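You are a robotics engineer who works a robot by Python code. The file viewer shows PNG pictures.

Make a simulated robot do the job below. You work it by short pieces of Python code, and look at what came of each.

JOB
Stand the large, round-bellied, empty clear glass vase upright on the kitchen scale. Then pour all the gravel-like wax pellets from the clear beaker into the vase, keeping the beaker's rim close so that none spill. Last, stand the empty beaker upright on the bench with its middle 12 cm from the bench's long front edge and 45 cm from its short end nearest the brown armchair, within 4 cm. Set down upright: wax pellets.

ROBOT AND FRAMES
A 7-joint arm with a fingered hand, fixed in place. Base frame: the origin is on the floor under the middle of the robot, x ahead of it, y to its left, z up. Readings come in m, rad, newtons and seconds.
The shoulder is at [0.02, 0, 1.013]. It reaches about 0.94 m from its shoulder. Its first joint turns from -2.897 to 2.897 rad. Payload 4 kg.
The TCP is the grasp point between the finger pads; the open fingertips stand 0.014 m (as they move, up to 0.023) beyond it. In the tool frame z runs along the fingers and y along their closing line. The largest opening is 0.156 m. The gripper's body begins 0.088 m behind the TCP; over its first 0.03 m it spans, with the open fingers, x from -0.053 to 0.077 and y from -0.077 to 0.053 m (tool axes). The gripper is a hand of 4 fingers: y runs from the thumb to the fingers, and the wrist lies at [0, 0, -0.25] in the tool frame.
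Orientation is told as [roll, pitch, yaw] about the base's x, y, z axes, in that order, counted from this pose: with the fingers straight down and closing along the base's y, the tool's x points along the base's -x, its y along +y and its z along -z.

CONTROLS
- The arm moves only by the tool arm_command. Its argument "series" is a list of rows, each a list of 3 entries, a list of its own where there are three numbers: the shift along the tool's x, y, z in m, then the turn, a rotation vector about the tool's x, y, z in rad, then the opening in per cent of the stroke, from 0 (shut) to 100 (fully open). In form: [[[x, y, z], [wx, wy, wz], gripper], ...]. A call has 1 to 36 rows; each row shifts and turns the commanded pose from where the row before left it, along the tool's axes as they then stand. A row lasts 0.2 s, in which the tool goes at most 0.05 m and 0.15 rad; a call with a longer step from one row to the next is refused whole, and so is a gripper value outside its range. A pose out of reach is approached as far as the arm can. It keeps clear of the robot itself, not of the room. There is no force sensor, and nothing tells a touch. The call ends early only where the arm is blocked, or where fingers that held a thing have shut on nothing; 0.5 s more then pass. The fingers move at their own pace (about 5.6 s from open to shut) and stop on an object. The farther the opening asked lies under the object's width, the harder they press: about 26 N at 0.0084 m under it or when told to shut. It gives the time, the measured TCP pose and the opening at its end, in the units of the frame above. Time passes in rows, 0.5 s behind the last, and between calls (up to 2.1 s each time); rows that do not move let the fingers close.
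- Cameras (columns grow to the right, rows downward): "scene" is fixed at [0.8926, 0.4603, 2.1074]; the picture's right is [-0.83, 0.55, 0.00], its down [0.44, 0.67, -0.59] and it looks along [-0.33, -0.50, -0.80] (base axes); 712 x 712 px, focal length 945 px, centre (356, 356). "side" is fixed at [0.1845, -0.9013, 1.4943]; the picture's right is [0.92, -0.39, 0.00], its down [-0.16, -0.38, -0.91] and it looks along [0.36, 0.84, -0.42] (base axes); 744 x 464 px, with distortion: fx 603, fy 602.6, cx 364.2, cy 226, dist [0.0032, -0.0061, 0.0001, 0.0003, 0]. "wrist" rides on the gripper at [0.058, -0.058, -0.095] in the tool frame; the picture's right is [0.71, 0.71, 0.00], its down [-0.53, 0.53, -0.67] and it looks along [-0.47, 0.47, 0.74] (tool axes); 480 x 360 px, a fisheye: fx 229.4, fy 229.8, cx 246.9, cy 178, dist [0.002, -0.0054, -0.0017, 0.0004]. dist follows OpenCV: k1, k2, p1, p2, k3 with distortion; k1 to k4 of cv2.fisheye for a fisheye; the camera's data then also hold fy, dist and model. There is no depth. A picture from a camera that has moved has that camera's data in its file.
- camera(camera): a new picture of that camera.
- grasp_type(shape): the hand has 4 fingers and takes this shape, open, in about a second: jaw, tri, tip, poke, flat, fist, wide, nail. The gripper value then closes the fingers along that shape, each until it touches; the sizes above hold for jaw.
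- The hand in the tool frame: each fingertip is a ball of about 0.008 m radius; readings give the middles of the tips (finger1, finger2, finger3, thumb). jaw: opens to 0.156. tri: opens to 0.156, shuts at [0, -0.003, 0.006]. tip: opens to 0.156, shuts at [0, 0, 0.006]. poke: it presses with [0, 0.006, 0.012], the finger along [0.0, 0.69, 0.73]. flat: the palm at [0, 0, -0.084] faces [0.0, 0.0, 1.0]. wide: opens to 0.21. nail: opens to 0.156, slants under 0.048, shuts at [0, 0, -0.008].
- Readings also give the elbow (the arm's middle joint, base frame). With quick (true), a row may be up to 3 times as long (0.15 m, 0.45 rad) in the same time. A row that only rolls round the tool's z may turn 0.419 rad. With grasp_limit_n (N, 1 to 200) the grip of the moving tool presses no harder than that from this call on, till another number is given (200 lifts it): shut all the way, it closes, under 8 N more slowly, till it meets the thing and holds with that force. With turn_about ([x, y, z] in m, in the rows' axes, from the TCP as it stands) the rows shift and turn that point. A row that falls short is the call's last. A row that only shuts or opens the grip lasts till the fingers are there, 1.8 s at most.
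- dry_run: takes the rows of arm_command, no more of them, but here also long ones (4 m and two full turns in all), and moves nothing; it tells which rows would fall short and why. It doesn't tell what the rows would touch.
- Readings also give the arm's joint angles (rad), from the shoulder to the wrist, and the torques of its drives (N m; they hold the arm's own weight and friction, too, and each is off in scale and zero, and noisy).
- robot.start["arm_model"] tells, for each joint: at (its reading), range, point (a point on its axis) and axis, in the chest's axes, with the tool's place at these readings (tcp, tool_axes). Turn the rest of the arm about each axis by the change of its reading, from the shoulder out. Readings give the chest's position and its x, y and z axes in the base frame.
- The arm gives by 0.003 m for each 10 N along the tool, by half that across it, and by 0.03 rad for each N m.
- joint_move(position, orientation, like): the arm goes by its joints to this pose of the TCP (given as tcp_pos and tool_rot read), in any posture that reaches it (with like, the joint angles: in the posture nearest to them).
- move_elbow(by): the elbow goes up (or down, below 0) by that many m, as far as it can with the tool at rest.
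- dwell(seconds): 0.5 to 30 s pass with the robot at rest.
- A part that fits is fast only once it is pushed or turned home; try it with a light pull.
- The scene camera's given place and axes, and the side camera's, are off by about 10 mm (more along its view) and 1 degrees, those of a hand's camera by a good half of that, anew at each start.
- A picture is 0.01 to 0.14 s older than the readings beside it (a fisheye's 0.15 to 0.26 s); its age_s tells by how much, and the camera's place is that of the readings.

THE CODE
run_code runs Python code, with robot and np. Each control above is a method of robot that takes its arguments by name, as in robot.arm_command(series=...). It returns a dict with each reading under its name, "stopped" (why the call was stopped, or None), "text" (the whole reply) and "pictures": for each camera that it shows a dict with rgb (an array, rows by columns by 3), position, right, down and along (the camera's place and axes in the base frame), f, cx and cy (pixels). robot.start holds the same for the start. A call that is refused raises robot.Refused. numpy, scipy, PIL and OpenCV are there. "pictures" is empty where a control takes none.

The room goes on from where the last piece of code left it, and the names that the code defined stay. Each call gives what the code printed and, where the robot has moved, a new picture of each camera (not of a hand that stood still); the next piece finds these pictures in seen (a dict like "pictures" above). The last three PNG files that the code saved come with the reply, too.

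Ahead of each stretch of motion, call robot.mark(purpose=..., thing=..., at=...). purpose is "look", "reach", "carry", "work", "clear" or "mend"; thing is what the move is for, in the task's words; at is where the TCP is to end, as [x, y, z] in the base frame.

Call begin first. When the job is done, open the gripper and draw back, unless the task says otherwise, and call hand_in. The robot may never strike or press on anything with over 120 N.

Request:
begin()

```text
The code runs in /workdir/runs/start0.
time: 0.0
tcp_pos: [0.3285, -0.0581, 1.2685]
tool_rot: [0.0, -0.003, -0.001]
gripper_width: 0.1559
shape: jaw
fingertips: [[0.0862, -0.0007, 0.0064], [-0.0002, 0.0853, 0.006], [-0.0858, -0.0004, 0.0068], [0.0, -0.086, 0.006]]
joint angles: [-1.164, -0.314, -0.944, 1.3, 2.861, -2.011, 1.691]
joint torques: [0.1, 0.44, 1.95, -6.64, -0.03, 0.0, 0.02]
elbow: [0.017, -0.0857, 1.3309]
chest position: [0.0002, 0.0001, 1.0136]
chest axes: [[1.0, 0.0, 0.0], [0.0, 1.0, 0.0], [0.0, 0.0, 1.0]]
at 0 s; pictures: scene, wrist, side
```

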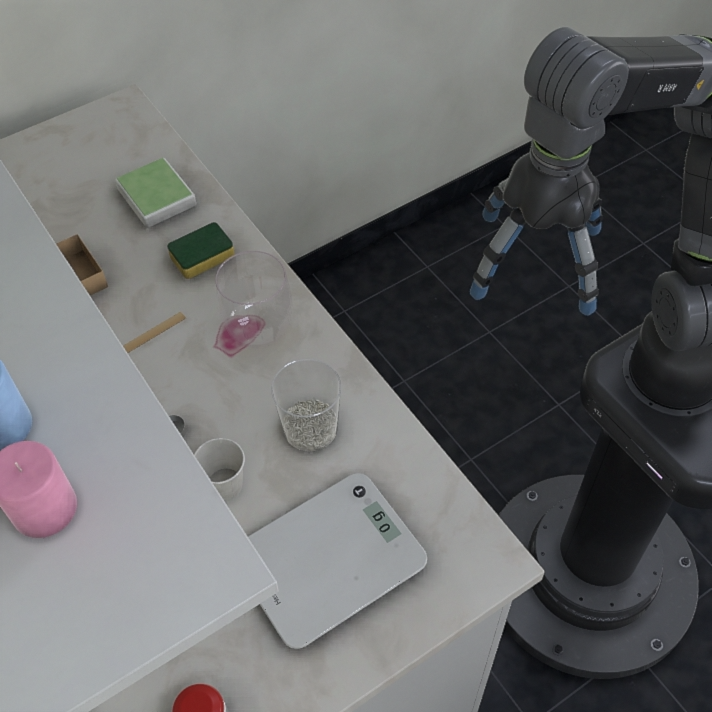

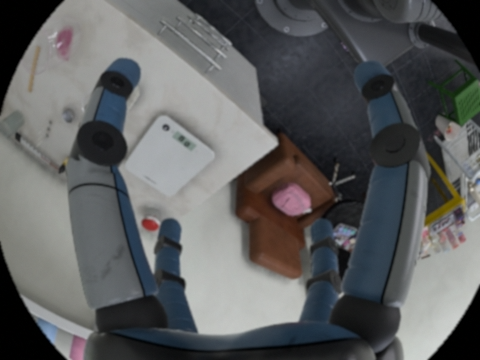

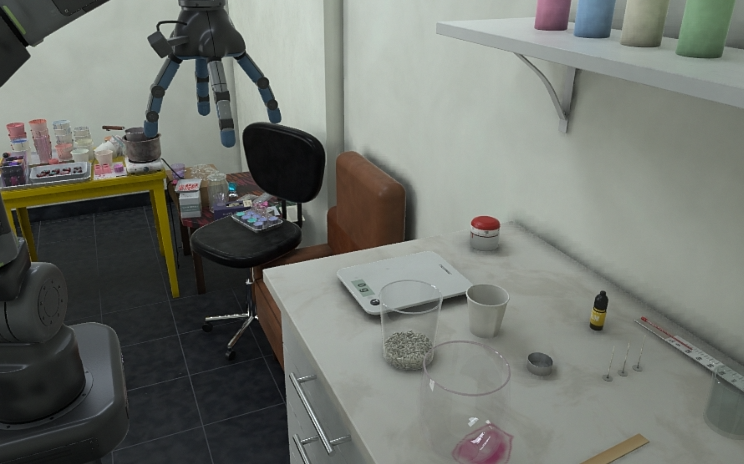

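```python
import numpy as np, cv2, json
from PIL import Image
s=robot.start
print(s.keys())
for k,p in s['pictures'].items():
    print(k,{a:b for a,b in p.items() if a!='rgb'})
    Image.fromarray(p['rgb']).save(f'start_{k}.jpg',quality=98)
print(s['arm_model'])
P0=s['pictures']
def crop(p,box,sc,name):
    im=Image.fromarray(p['rgb'] if isinstance(p,dict) else p).crop(box)
    im=im.resize((int(im.width*sc),int(im.height*sc)),Image.BICUBIC); im.save(name)
crop(P0['scene'],(180,220,400,480),4,'a.png')
crop(P0['side'],(320,230,580,464),4,'b.png')
```

```text
dict_keys(['stopped', 'text', 'time', 'tcp_pos', 'tool_rot', 'gripper_width', 'shape', 'fingertips', 'joint angles', 'joint torques', 'elbow', 'chest position', 'chest axes', 'pictures', 'arm_model'])
scene {'position': array([0.8926, 0.4603, 2.1074]), 'right': array([-0.8343,  0.5513,  0.    ]), 'down': array([ 0.4437,  0.6715, -0.5935]), 'along': array([-0.3272, -0.4951, -0.8048]), 'f': 944.6, 'cx': 356.0, 'cy': 356.0, 'age_s': 0.042}
wrist {'position': array([ 0.2725, -0.1161,  1.3627]), 'right': array([-0.7078,  0.7064, -0.004 ]), 'down': array([0.5223, 0.527 , 0.6704]), 'along': array([ 0.4757,  0.4724, -0.7419]), 'f': 229.4, 'cx': 246.9, 'cy': 178.0, 'fy': 229.8, 'dist': array([ 0.002 , -0.0054, -0.0017,  0.0004]), 'model': 'fisheye', 'age_s': 0.217}
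side {'position': array([ 0.1845, -0.9013,  1.4943]), 'right': array([ 0.9197, -0.3926,  0.    ]), 'down': array([-0.1631, -0.382 , -0.9097]), 'along': array([ 0.3572,  0.8366, -0.4154]), 'f': 603.0, 'cx': 364.2, 'cy': 226.0, 'fy': 602.6, 'dist': array([ 0.0032, -0.0061,  0.0001,  0.0003,  0.    ]), 'model': 'radial', 'age_s': 0.023}
{'at': [-1.16326, -0.31346, -0.94387, 1.29975, 2.8599, -2.0101, 1.6907], 'range': [[-2.86234, 2.86234], [-1.46608, 2.05949], [-2.56563, 2.56563], [0.03491, 2.56563], [-2.86234, 2.86234], [-2.00713, 0.95993], [-3.00197, 3.00197]], 'point': [[0.02, 0.0, -0.1647], [0.02, 0.0, 0.0], [0.0081, -0.0277, 0.0929], [0.0162, -0.0851, 0.3165], [0.1067, -0.0845, 0.3989], [0.3288, -0.0576, 0.5052], [0.3291, -0.0576, 0.4352]], 'axis': [[0.0, 0.0, -1.0], [-0.9181, 0.3963, 0.0], [-0.1222, -0.2831, 0.9513], [-0.2333, 0.9398, 0.2498], [0.8968, 0.1086, 0.429], [0.1196, -0.9928, 0.0014], [0.0043, -0.0009, -1.0]], 'slides': [False, False, False, False, False, False, False], 'tcp': [0.3299, -0.0578, 0.2548], 'tool_axes': [[-1.0, 0.0, -0.0043], [0.0, 1.0, -0.0009], [0.0043, -0.0009, -1.0]]}
at 0 s; pictures: a.png, b.png
```

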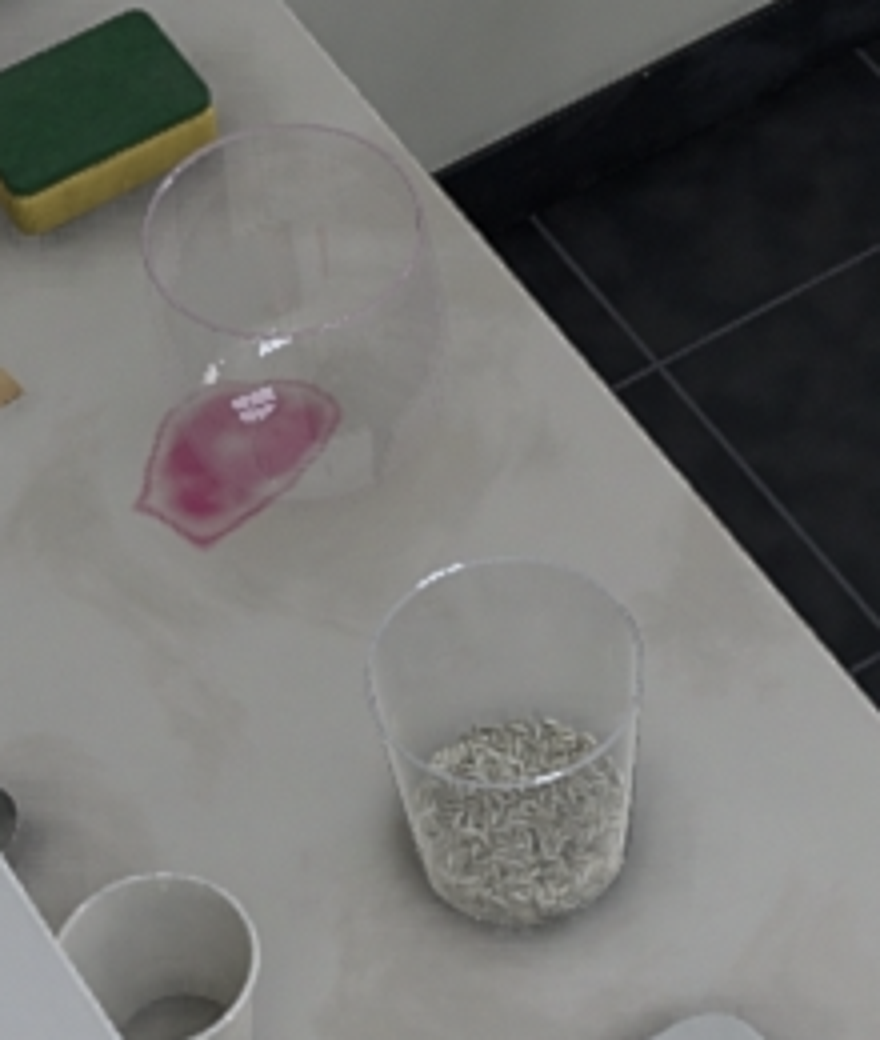

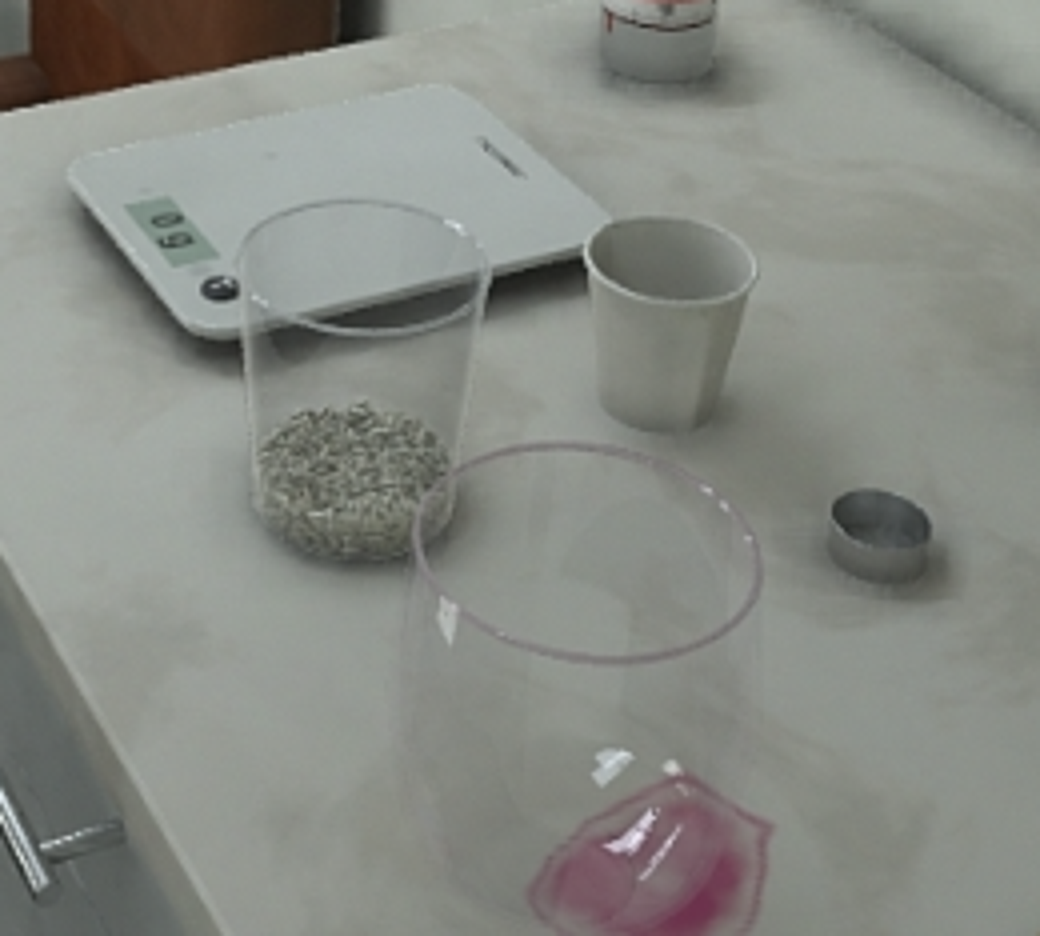

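```python
def avg(cam,n=8):
    ims=[]
    for i in range(n):
        r=robot.camera(camera=cam); p=r['pictures'][cam]; ims.append(p['rgb'].astype(float))
    q=dict(p); q['avg']=np.mean(ims,0); q['rgb']=q['avg'].round().astype(np.uint8); 
    print(cam,np.std(ims,0).mean(), r.get('time'))
    return q
A0={c:avg(c) for c in ['scene','side','wrist']}
def enh(p,box,sc,name,lo=None,hi=None):
    a=p['avg'] if 'avg' in p else p['rgb'].astype(float)
    a=a[box[1]:box[3],box[0]:box[2]]
    a=cv2.resize(a,None,fx=sc,fy=sc,interpolation=cv2.INTER_CUBIC)
    if lo is None: lo,hi=np.percentile(a,[1,99])
    Image.fromarray(np.clip((a-lo)/(hi-lo)*255,0,255).astype(np.uint8)).save(name)
enh(A0['scene'],(195,235,315,375),7,'a.png',110,175)
enh(A0['side'],(400,324,540,464),7,'b.png',110,175)
enh(A0['wrist'],(0,0,300,260),3.5,'c.png',30,230)
```

```text
scene 0.6908346012788966 None
side 0.7192885851086337 None
wrist 5.670548311611589 None
at 0 s; pictures: a.png, b.png, c.png
```

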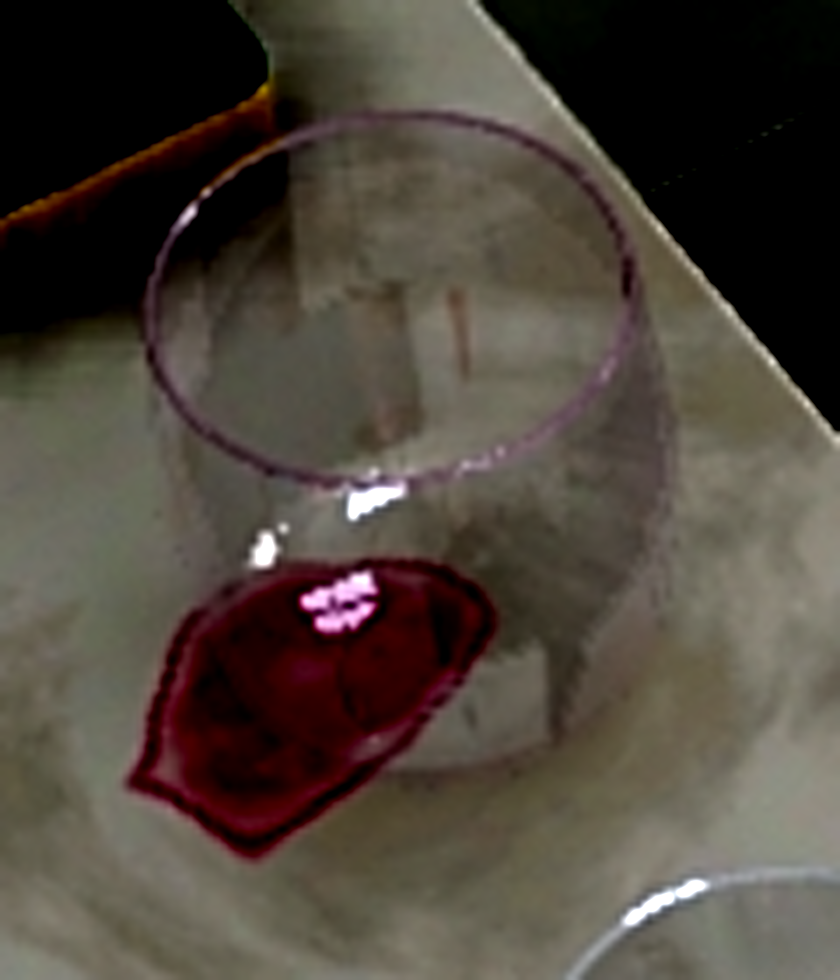

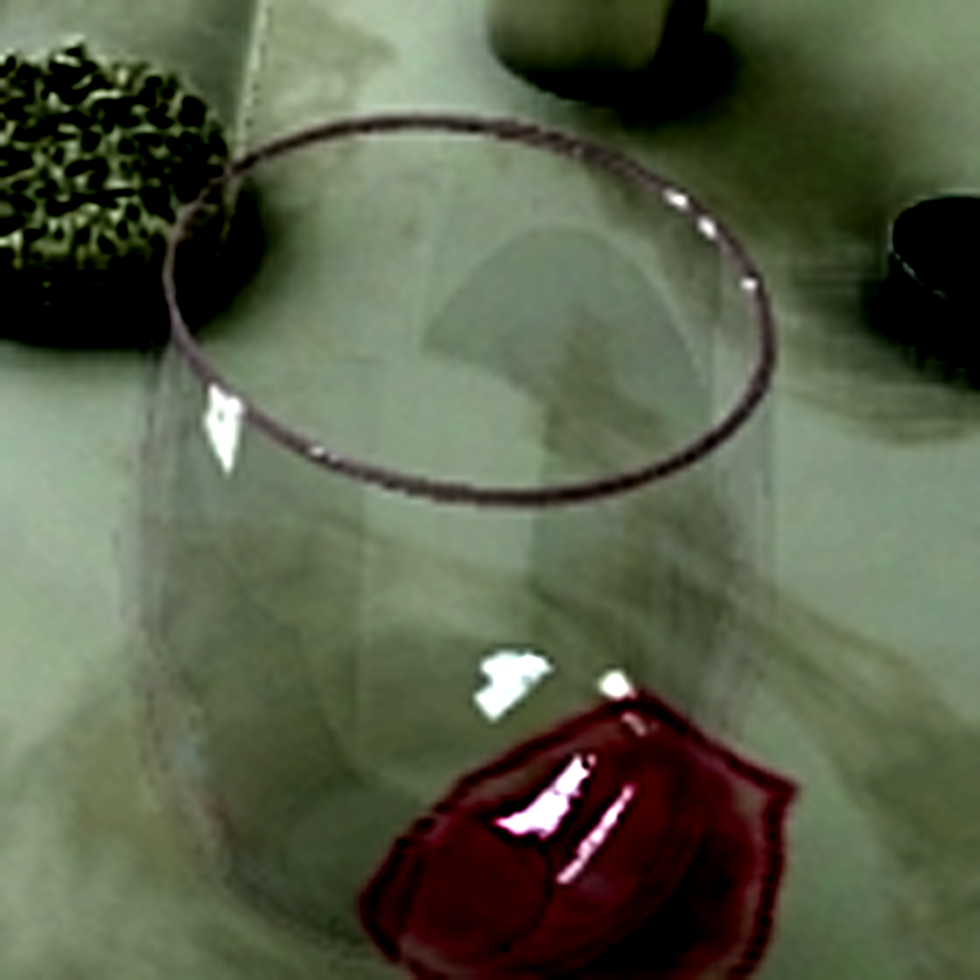

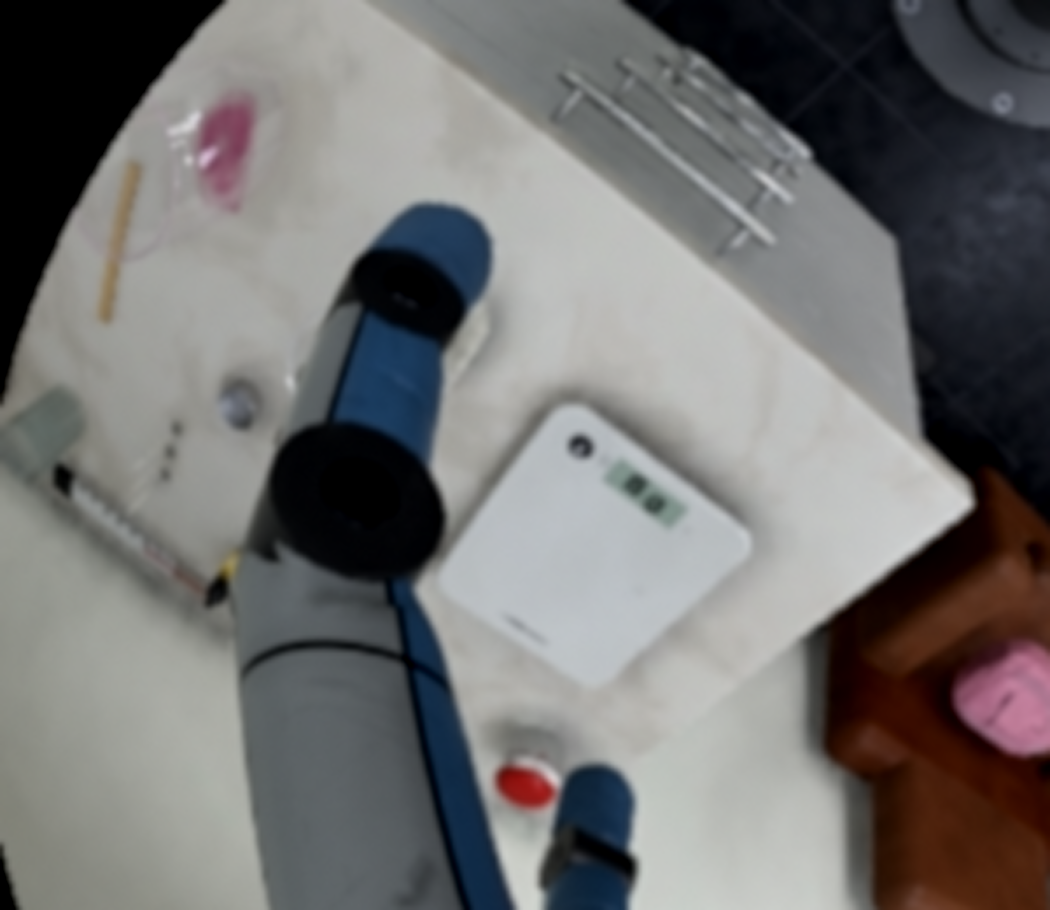

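```python
enh(A0['scene'],(460,170,620,330),6,'a.png',0,180)
enh(A0['side'],(130,0,300,160),6,'b.png',0,200)
enh(A0['scene'],(230,450,560,670),3.2,'c.png',20,200)
```

```text
at 0 s; pictures: a.png, b.png, c.png
```

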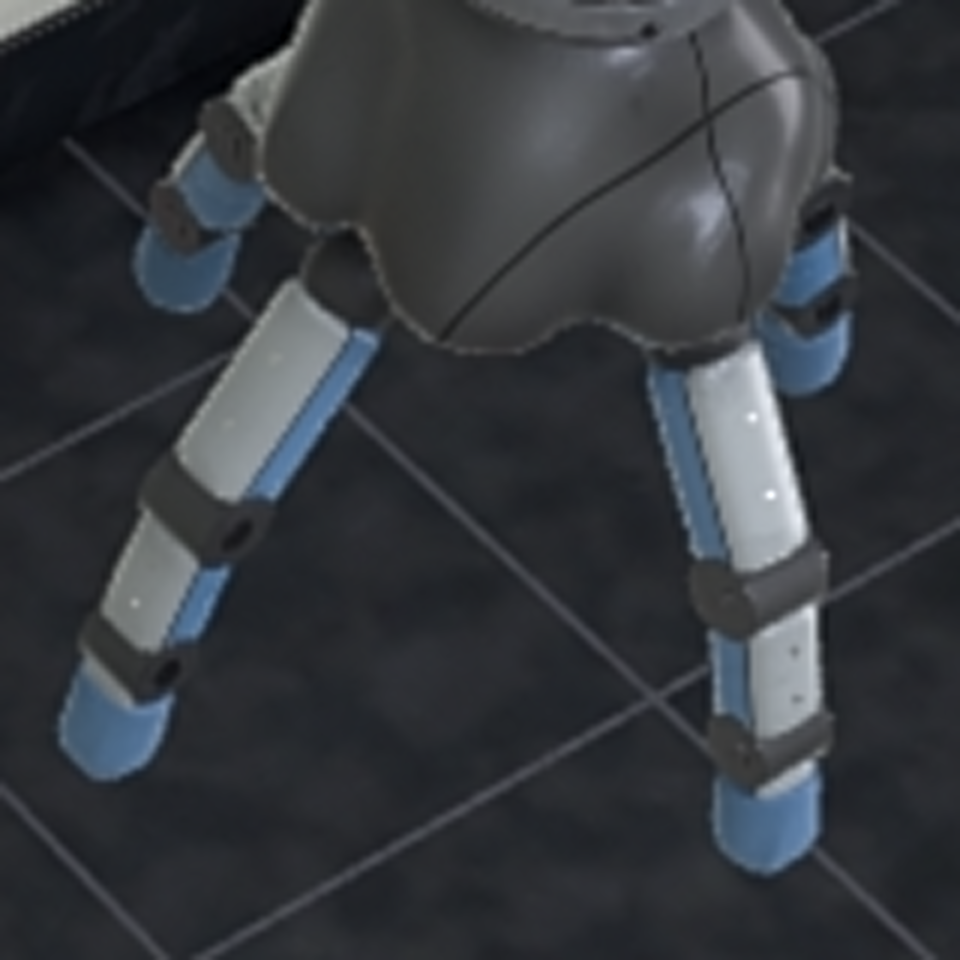

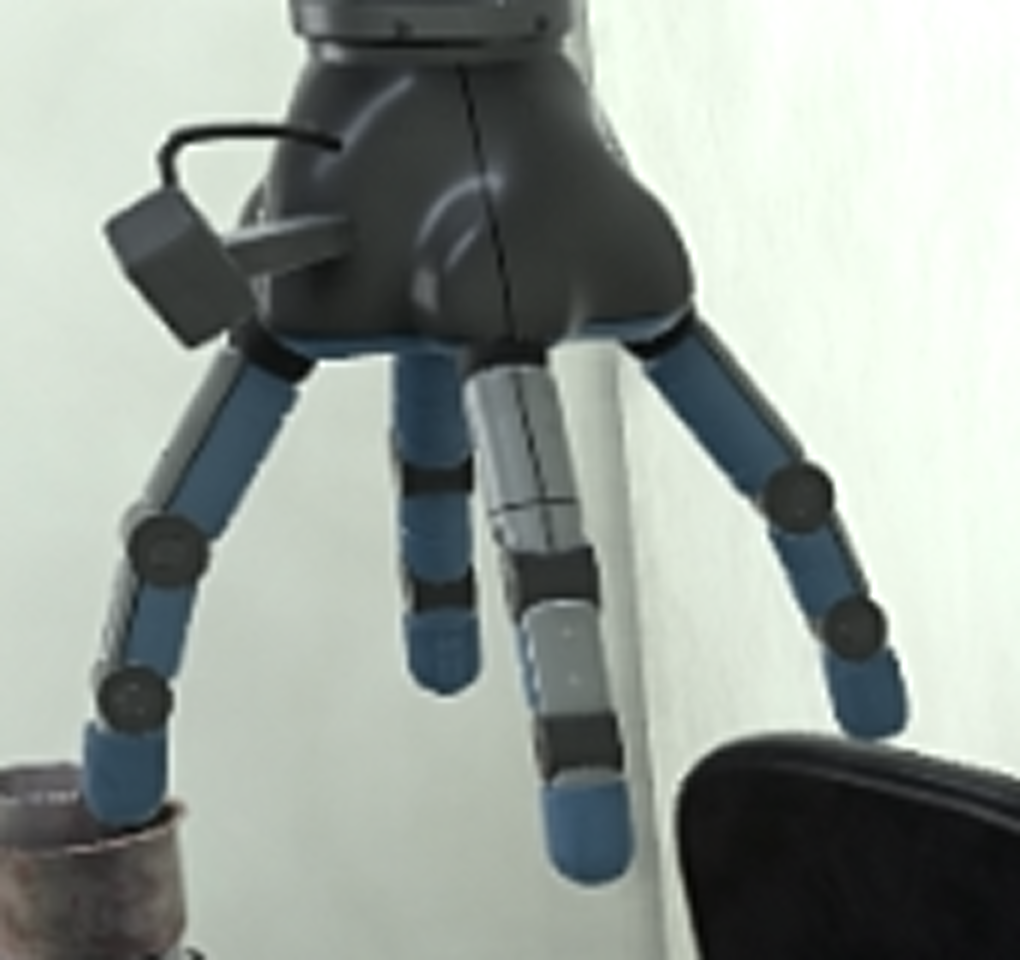

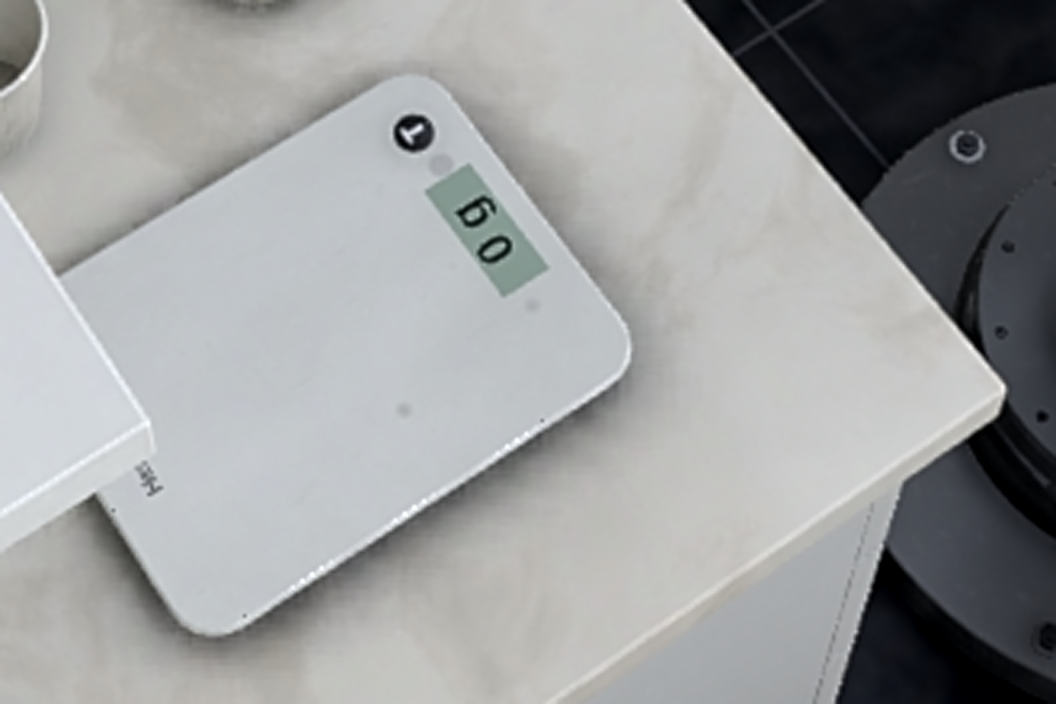

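```python
enh(A0['side'],(250,210,520,340),4,'a.png',20,200)
enh(A0['side'],(420,0,744,150),3.2,'b.png',20,220)
enh(A0['side'],(500,330,744,464),4,'c.png',20,200)
```

```text
at 0 s; pictures: a.png, b.png, c.png
```

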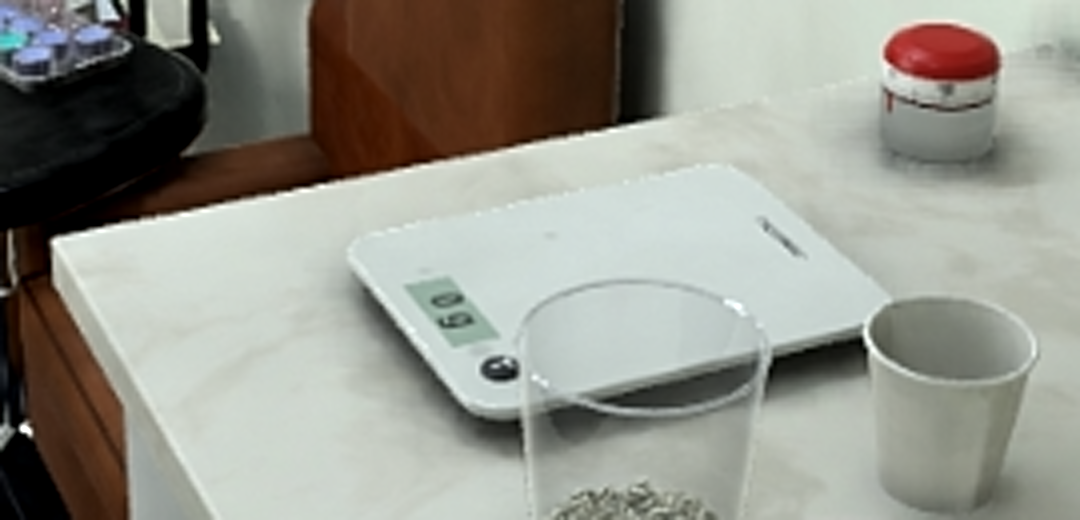

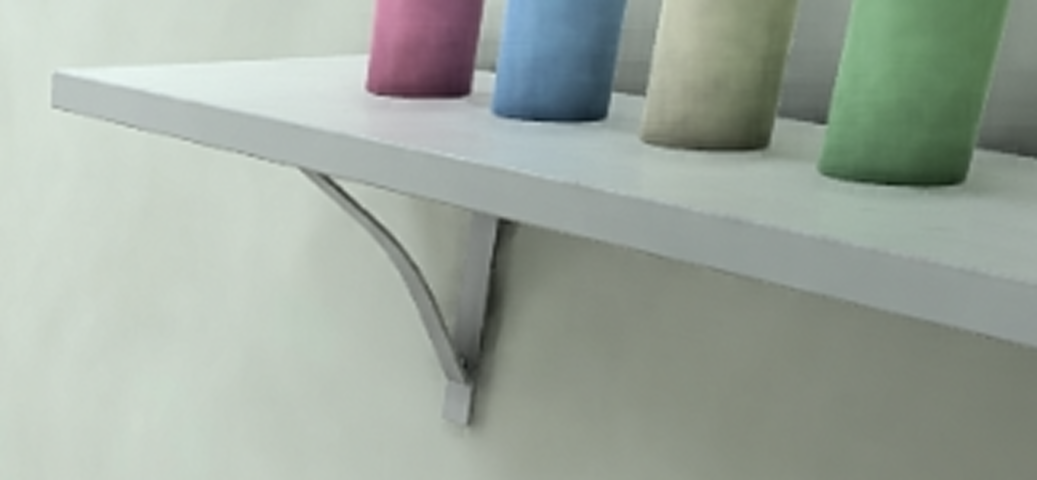

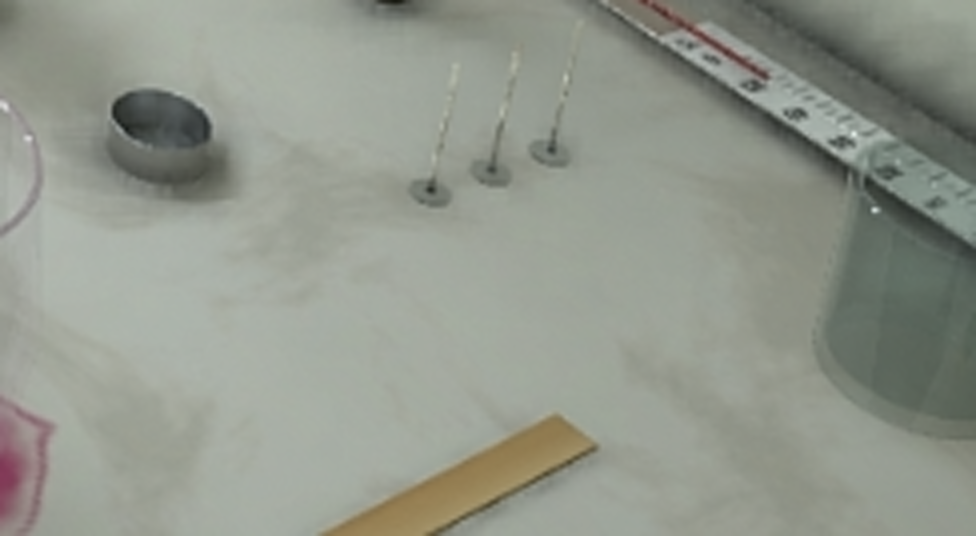

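```python
enh(A0['wrist'],(120,100,300,240),6,'d.png',20,230)
enh(A0['scene'],(100,290,360,510),4,'e.png',20,200)
enh(A0['scene'],(480,440,712,700),4,'f.png',0,120)
```

```text
at 0 s; pictures: d.png, e.png, f.png
```

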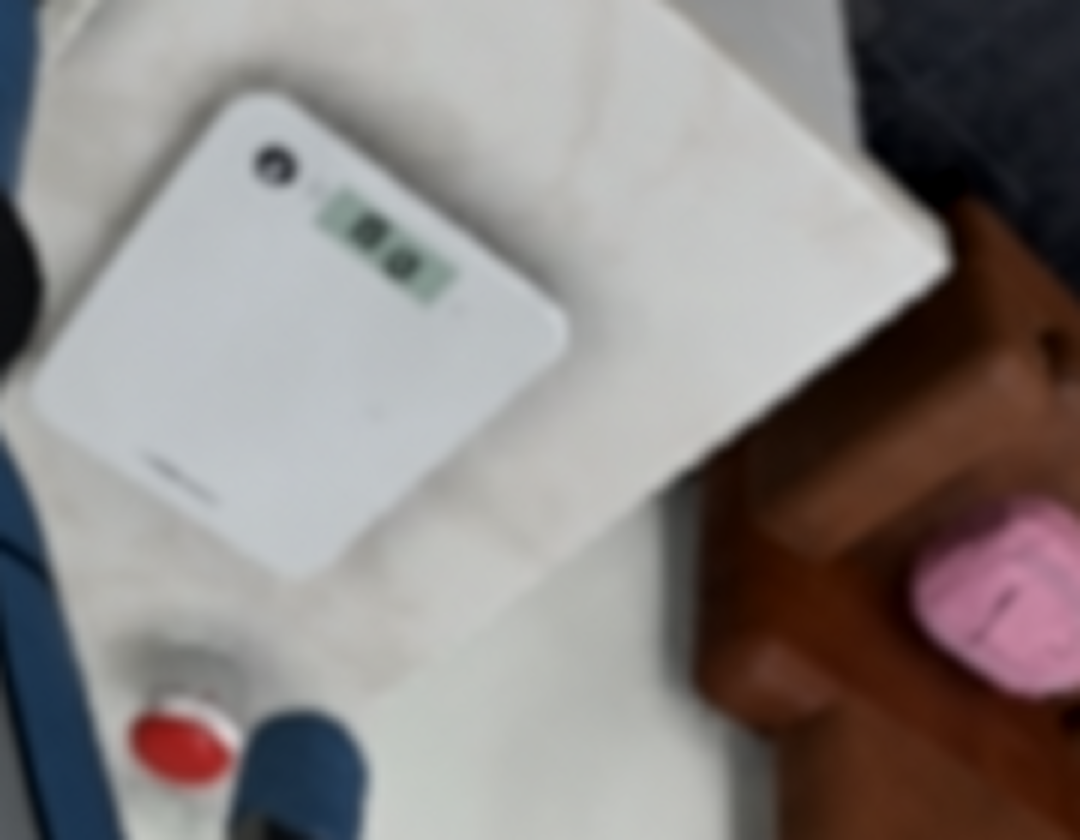

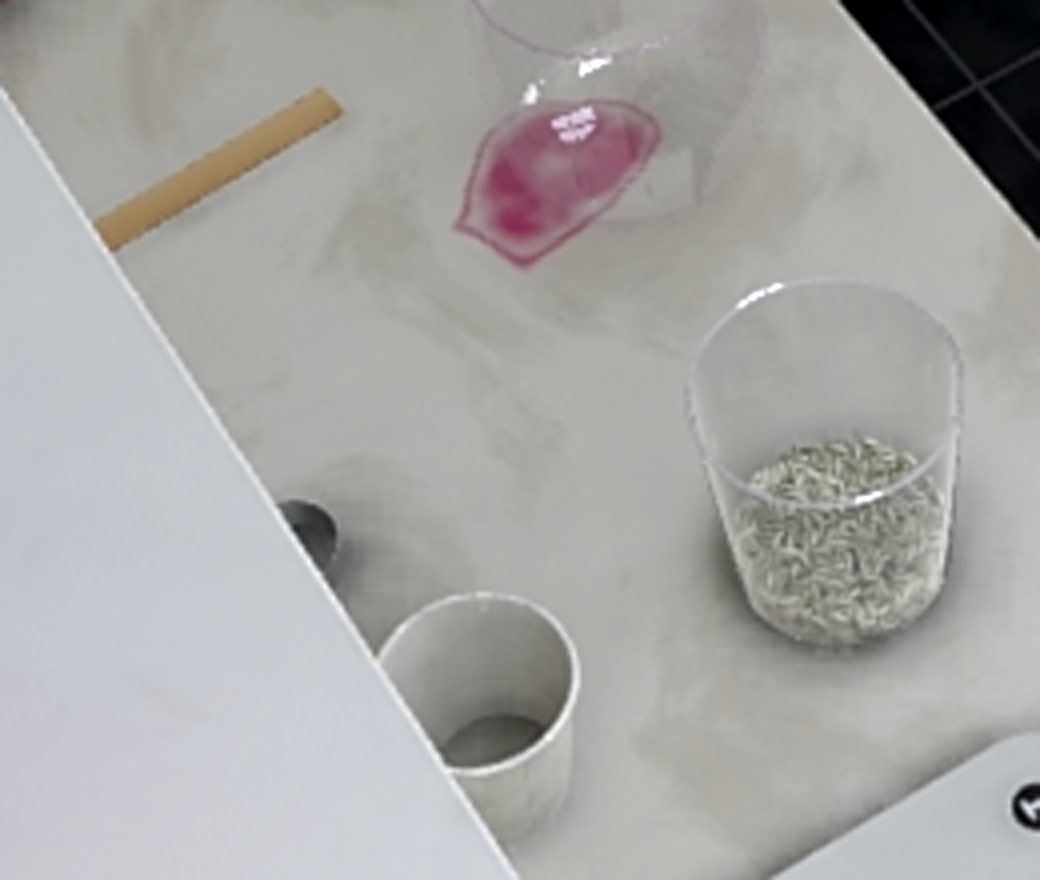

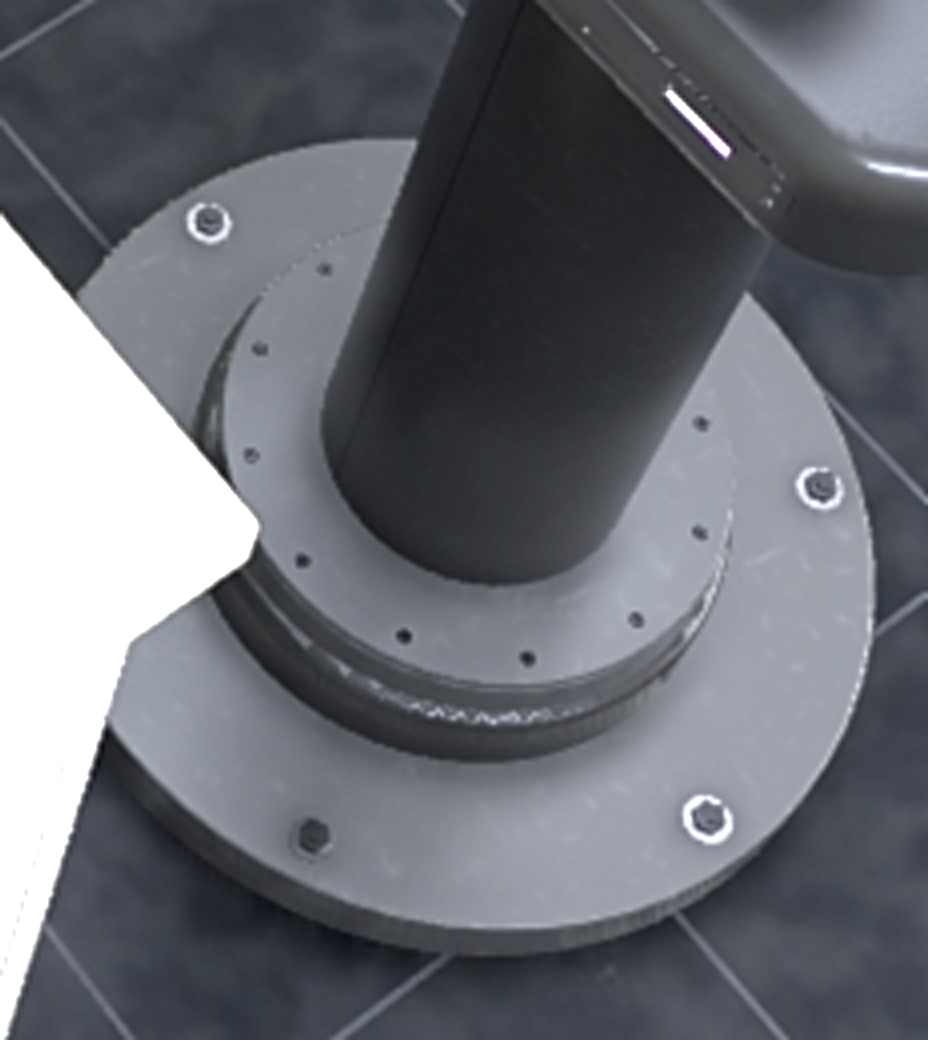

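```python
from scipy.spatial.transform import Rotation as Rot
from scipy.optimize import least_squares
R0=np.diag([-1.,1,-1])
def rpy2R(r): return Rot.from_euler('xyz',r).as_matrix()@R0
def R2rpy(R): return Rot.from_matrix(R@R0.T).as_euler('xyz')
def camR(p):
    M=np.array([p['right'],p['down'],p['along']]).T
    u,_,v=np.linalg.svd(M); return u@v
def mk(p,corr=np.zeros(6)):
    R=camR(p); 
    return dict(C=np.array(p['position'])+R@corr[:3],R=R@Rot.from_rotvec(corr[3:]).as_matrix(),fx=p['f'],fy=p.get('fy',p['f']),cx=p['cx'],cy=p['cy'],dist=p.get('dist'),model=p.get('model'))
def proj(c,X):
    X=np.atleast_2d(X); q=(X-c['C'])@c['R']
    if c['model']=='fisheye':
        r=np.hypot(q[:,0],q[:,1]); th=np.arctan2(r,q[:,2]); k=c['dist']
        td=th*(1+k[0]*th**2+k[1]*th**4+k[2]*th**6+k[3]*th**8)
        x=q[:,0]/r*td; y=q[:,1]/r*td
    else:
        x=q[:,0]/q[:,2]; y=q[:,1]/q[:,2]
        if c['dist'] is not None:
            k1,k2,p1,p2,k3=c['dist']; r2=x*x+y*y; f=1+k1*r2+k2*r2*r2+k3*r2**3
            x,y=x*f+2*p1*x*y+p2*(r2+2*x*x), y*f+p1*(r2+2*y*y)+2*p2*x*y
    return np.c_[c['fx']*x+c['cx'],c['fy']*y+c['cy']]
def ray(c,uv):
    x=(uv[0]-c['cx'])/c['fx']; y=(uv[1]-c['cy'])/c['fy']
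    if c['model']=='fisheye':
        td=np.hypot(x,y); th=td; k=c['dist']
        for i in range(10): th=td/(1+k[0]*th**2+k[1]*th**4+k[2]*th**6+k[3]*th**8)
        d=np.array([x/td*np.sin(th),y/td*np.sin(th),np.cos(th)])
    else: d=np.array([x,y,1.])
    d=c['R']@d; return d/np.linalg.norm(d)
def onz(c,uv,z):
    d=ray(c,uv); return c['C']+d*(z-c['C'][2])/d[2]
def tri(obs):
    A=np.zeros((3,3)); b=np.zeros(3)
    for c,uv in obs:
        d=ray(c,uv); M=np.eye(3)-np.outer(d,d); A+=M; b+=M@c['C']
    return np.linalg.solve(A,b)
def px(o,sc,x,y): return (o[0]+x/sc,o[1]+y/sc)
T0=np.array(s['tcp_pos']); RT0=rpy2R(s['tool_rot'])
tipsT=np.array([[.086,0,.006],[0,.086,.006],[-.086,0,.006],[0,-.086,.006]])
tips=T0+tipsT@RT0.T
views={'scene':('scene',P0['scene']),'side':('side',P0['side']),'w0':('wrist',P0['wrist'])}
known=[]
for i,(a,b) in enumerate(zip([(803,345),(767,822),(110,728),(184,263)],[(125,785),(444,657),(872,703),(590,840)])):
    known.append(('scene',tips[i],px((460,170),6,*a),1.0)); known.append(('side',tips[i],px((130,0),6,*b),1.0))
SC=lambda x,y:px((230,450),3.2,x,y); SI=lambda x,y:px((250,210),4,x,y); W=lambda x,y:px((120,100),6,x,y)
L={
'corner':dict(scene=SC(1007,386),side=SI(53,239),w0=W(952,266)),
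'button':dict(scene=SC(414,132),side=SI(500,366),w0=W(275,166)),
'd1':dict(scene=SC(469,163),side=SI(453,348),w0=W(343,186)),
'd2':dict(scene=SC(425,190),side=SI(500,336),w0=W(314,224)),
'd3':dict(scene=SC(503,298),side=SI(449,276),w0=W(431,305)),
'd4':dict(scene=SC(549,268),side=SI(404,285),w0=W(461,267)),
'dot':dict(scene=SC(404,410),side=SI(550,236),w0=W(376,410)),
'shelfT':dict(scene=SC(149,420),side=px((420,0),3.2,53,71)),
'shelfB':dict(scene=SC(154,452),side=px((420,0),3.2,52,106)),
'pink1':dict(scene=px((195,235),7,128,783),side=px((400,324),7,797,787)),
'pink2':dict(scene=px((195,235),7,253,858),side=px((400,324),7,640,692)),
'st1':dict(side=px((500,330),4,577,430),w0=(105/3.5,322/3.5)),
'st2':dict(scene=px((100,290),4,333,99),w0=(135/3.5,161/3.5)),
'wk1':dict(side=px((500,330),4,431,192),w0=(177/3.5,428/3.5)),
'wk2':dict(side=px((500,330),4,492,173),w0=(171/3.5,451/3.5)),
'wk3':dict(side=px((500,330),4,550,153),w0=(166/3.5,473/3.5)),
}
benchpts=['corner','pink1','pink2']; nearb=['st1','st2','wk1','wk2','wk3']; scalepts=['d1','d2','d3','d4','dot']
cams={k:mk(v[1]) for k,v in views.items()}
for k,o in L.items(): print(k,tri([(cams[c],uv) for c,uv in o.items()]).round(4))
for c,X,uv,sg in known: print(c,proj(cams[c],X).round(1),np.round(uv,1))
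# lines: bench front edge, short edge
lines={'front':[('scene',(136.5,86)),('scene',px((100,290),4,836,0)),('scene',SC(684,0)),('side',px((320,230),4,232,936)),('side',SI(220,520))],
       'short':[('scene',SC(548,703)),('side',SI(400,170)),('side',SI(660,119)),('w0',W(690,468))]}
def BA(verbose=True):
    names=list(L)
    c0={k:mk(v[1]) for k,v in views.items()}
    X0=np.array([tri([(c0[c],uv) for c,uv in L[k].items()]) for k in names])
    idx={'scene':0,'side':6,'wrist':12}
    def res(x):
        cs={k:mk(v[1],x[idx[v[0]]:idx[v[0]]+6]) for k,v in views.items()}
        zb,zs,ang=x[18:21]; X=x[21:].reshape(-1,3); r=[]
        for k,i in idx.items():
            f=.6 if k=='wrist' else 1
            r+=list(x[i:i+3]/np.array([.006,.006,.012])/f)+list(x[i+3:i+6]/.011/f)
        for c,Xk,uv,sg in known: r+=list((proj(cs[c],Xk)[0]-uv)/sg)
        for n,Xn in zip(names,X):
            for c,uv in L[n].items(): r+=list((proj(cs[c],Xn)[0]-uv)/.5)
            if n in benchpts: r.append((Xn[2]-zb)/.0007)
            if n in nearb: r.append((Xn[2]-zb-.0015)/.001)
            if n in scalepts: r.append((Xn[2]-zs)/.0007)
        cor=X[names.index('corner')]
        for c,uv in lines['front']: r.append((onz(cs[c],uv,zb)-cor)@[np.cos(ang),np.sin(ang),0]/.0012)
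        for c,uv in lines['short']: r.append((onz(cs[c],uv,zb)-cor)@[-np.sin(ang),np.cos(ang),0]/.002)
        return np.array(r)
    o=least_squares(res,np.r_[np.zeros(18),.9,.92,0,X0.ravel()],loss='soft_l1',f_scale=2,x_scale=.01)
    x=o.x; sd=np.sqrt(np.diag(np.linalg.inv(o.jac.T@o.jac)))
    corr={k:x[i:i+6] for k,i in idx.items()}
    if verbose:
        print('cost',o.cost,len(o.fun),np.abs(o.fun).max()); print({k:v.round(4) for k,v in corr.items()}); print(x[18:21],sd[18:21])
        for n,X,d in zip(names,x[21:].reshape(-1,3),sd[21:].reshape(-1,3)): print(n,X.round(4),d.round(4))
    return corr,x[18:21],dict(zip(names,x[21:].reshape(-1,3)))
np.set_printoptions(suppress=True,linewidth=160)
corr,(zb,zs,ang),LX=BA()
cams={k:mk(v[1],corr[v[0]]) for k,v in views.items()}
```

```text
corner [0.4141 0.1546 0.9182]
button [ 0.5539 -0.0711  0.9392]
d1 [ 0.5427 -0.0463  0.938 ]
d2 [ 0.5653 -0.0457  0.9379]
d3 [0.5656 0.0124 0.9366]
d4 [0.5424 0.0112 0.9373]
dot [0.6264 0.0291 0.9352]
shelfT [0.7805 0.1597 1.3699]
shelfB [0.7809 0.1599 1.3498]
pink1 [ 0.5934 -0.4188  0.9147]
pink2 [ 0.5805 -0.3852  0.9141]
st1 [ 0.7677 -0.4844  0.906 ]
st2 [ 0.6008 -0.4784  0.934 ]
wk1 [ 0.8089 -0.3734  0.9096]
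wk2 [ 0.8379 -0.3741  0.9098]
wk3 [ 0.8666 -0.3742  0.9102]
scene [[566.8 245.2]] [593.8 227.5]
side [[160.6 137.7]] [150.8 130.8]
scene [[559.3 321.7]] [587.8 307. ]
side [[212.8 116.8]] [204.  109.5]
scene [[453.7 305. ]] [478.3 291.3]
side [[282.7 124.4]] [275.3 117.2]
scene [[467.6 230.4]] [490.7 213.8]
side [[236.9 147.4]] [228.3 140. ]
cost 15.881470166795886 134 2.164545389067529
{'scene': array([-0.0105, -0.0001,  0.026 , -0.0118, -0.0144,  0.0137]), 'side': array([ 0.002 ,  0.0035,  0.0102, -0.0042,  0.0089, -0.0044]), 'wrist': array([ 0.0032, -0.0011, -0.004 ,  0.0048,  0.0022, -0.0076])}
[0.90320136 0.92165808 0.00514918] [0.00275328 0.00249384 0.00396742]
corner [0.4286 0.1514 0.903 ] [0.0016 0.0018 0.0027]
button [ 0.5716 -0.0746  0.9234] [0.0019 0.0015 0.0025]
d1 [ 0.5601 -0.0497  0.9217] [0.0019 0.0015 0.0025]
d2 [ 0.5828 -0.0493  0.922 ] [0.002  0.0016 0.0025]
d3 [0.5831 0.0095 0.9216] [0.002  0.0016 0.0025]
d4 [0.5598 0.0088 0.9217] [0.0019 0.0016 0.0025]
dot [0.6443 0.0268 0.9214] [0.0023 0.0018 0.0026]
shelfT [0.793  0.1491 1.3599] [0.0027 0.0024 0.0019]
shelfB [0.7937 0.1493 1.3399] [0.0027 0.0024 0.0019]
pink1 [ 0.6152 -0.4204  0.9035] [0.0026 0.0026 0.0028]
pink2 [ 0.6024 -0.3873  0.9033] [0.0025 0.0025 0.0027]
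st1 [ 0.7721 -0.4894  0.9044] [0.0038 0.0032 0.0029]
st2 [ 0.6241 -0.5039  0.9042] [0.0029 0.0032 0.0029]
wk1 [ 0.8163 -0.3775  0.9046] [0.0039 0.0029 0.0029]
wk2 [ 0.8458 -0.3779  0.9046] [0.0041 0.003  0.0029]
wk3 [ 0.8752 -0.3777  0.9048] [0.0043 0.0031 0.0029]
at 0 s; pictures: none, as the robot has not moved
```

```python
VS=lambda x,y:px((195,235),7,x,y); VI=lambda x,y:px((400,324),7,x,y)
E=lambda x,y:px((100,290),4,x,y); B=lambda x,y:px((320,230),4,x,y)
rims={
'vase':[('scene',VS(*p)) for p in [(400,115),(290,140),(188,215),(151,320),(185,410),(270,470),(360,486),(480,463),(580,398),(630,280),(590,180),(500,128)]]+
       [('side',VI(*p)) for p in [(430,122),(300,140),(200,205),(168,280),(200,370),(320,453),(500,497),(660,470),(768,360),(750,285),(678,200),(560,140)]],
'beaker':[('scene',E(*p)) for p in [(830,279),(760,294),(705,345),(690,400),(720,470),(800,503),(868,497),(935,455),(961,380),(935,320),(885,288)]]+
       [('side',B(*p)) for p in [(355,200),(290,213),(240,268),(260,301),(320,328),(380,333),(450,316),(489,267),(455,227),(410,206)]],
'cup':[('scene',E(*p)) for p in [(482,594),(420,611),(382,655),(470,771),(540,745),(577,675),(550,615)]]+[('side',B(*p)) for p in [(660,216),(605,226),(585,255),(620,290),(690,304),(745,290),(758,267),(720,228)]],
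}
def fitrim(obs,z0=1.0):
    P=np.array([onz(cams[c] if isinstance(c,str) else c,uv,z0) for c,uv in obs])
    def res(x): return [np.linalg.norm(onz(cams[c] if isinstance(c,str) else c,uv,x[2])[:2]-x[:2])-x[3] for c,uv in obs]
    o=least_squares(res,[*P.mean(0)[:2],z0,.04]); return o.x,np.std(o.fun)
RIM={}
for k,o in rims.items():
    RIM[k],sd=fitrim(o); print(k,RIM[k].round(4),sd,'h',RIM[k][2]-zb)
for p in [(420,60),(645,355),(205,650)]: print(onz(cams['scene'],SC(*p),zs))
for p in [(337,242),(725,160),(900,312),(480,417)]: print(onz(cams['side'],SI(*p),zs))
def circ(c,r,z,n=90):
    t=np.linspace(0,2*np.pi,n); return np.c_[c[0]+r*np.cos(t),c[1]+r*np.sin(t),np.full(n,z)]
def over(p,cam,box,sc,name,curves,lo=None,hi=None,dots=True):
    enh(p,box,sc,name,lo,hi); im=np.array(Image.open(name))
    cols=[(255,255,0),(0,255,255),(255,0,0),(0,255,0),(0,0,255),(255,128,0)]
    for i,X in enumerate(curves):
        uv=(proj(cam,X)-box[:2])*sc
        for q in uv:
            if np.all(np.abs(q)<5000): cv2.circle(im,(int(q[0]),int(q[1])),1 if len(uv)>8 else 3,cols[i%6],-1)
    Image.fromarray(im).save(name)
v=RIM['vase']; b=RIM['beaker']
cv=[circ(v,v[3],v[2]),circ(v,.025,zb),circ(v,.053,zb+.055)]
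over(A0['scene'],cams['scene'],(195,235,315,375),7,'a.png',cv,110,175)
over(A0['side'],cams['side'],(400,324,540,464),7,'b.png',cv,110,175)
over(A0['side'],cams['side'],(360,270,460,385),8,'c.png',[circ(b,b[3],b[2]),circ(b,.035,zb),circ(b,.036,zb+.025)],60,190)
```

```text
vase [ 0.5386 -0.4079  1.0316  0.0506] 0.0004770322513520967 h 0.12842890731335066
beaker [ 0.5678 -0.2089  1.0113  0.0469] 0.0007063080641255029 h 0.10804883860279269
cup [ 0.7166 -0.1985  0.9727  0.0346] 0.00034467600208040587 h 0.06952746644138608
[ 0.54955251 -0.10315364  0.92165808]
[0.54958125 0.06278469 0.92165808]
[0.76280475 0.06560766 0.92165808]
[0.54630869 0.06060644 0.92165808]
[0.76181359 0.06482325 0.92165808]
[ 0.76070938 -0.10058443  0.92165808]
[ 0.54772423 -0.10566029  0.92165808]
at 0 s; pictures: a.png, b.png, c.png
```

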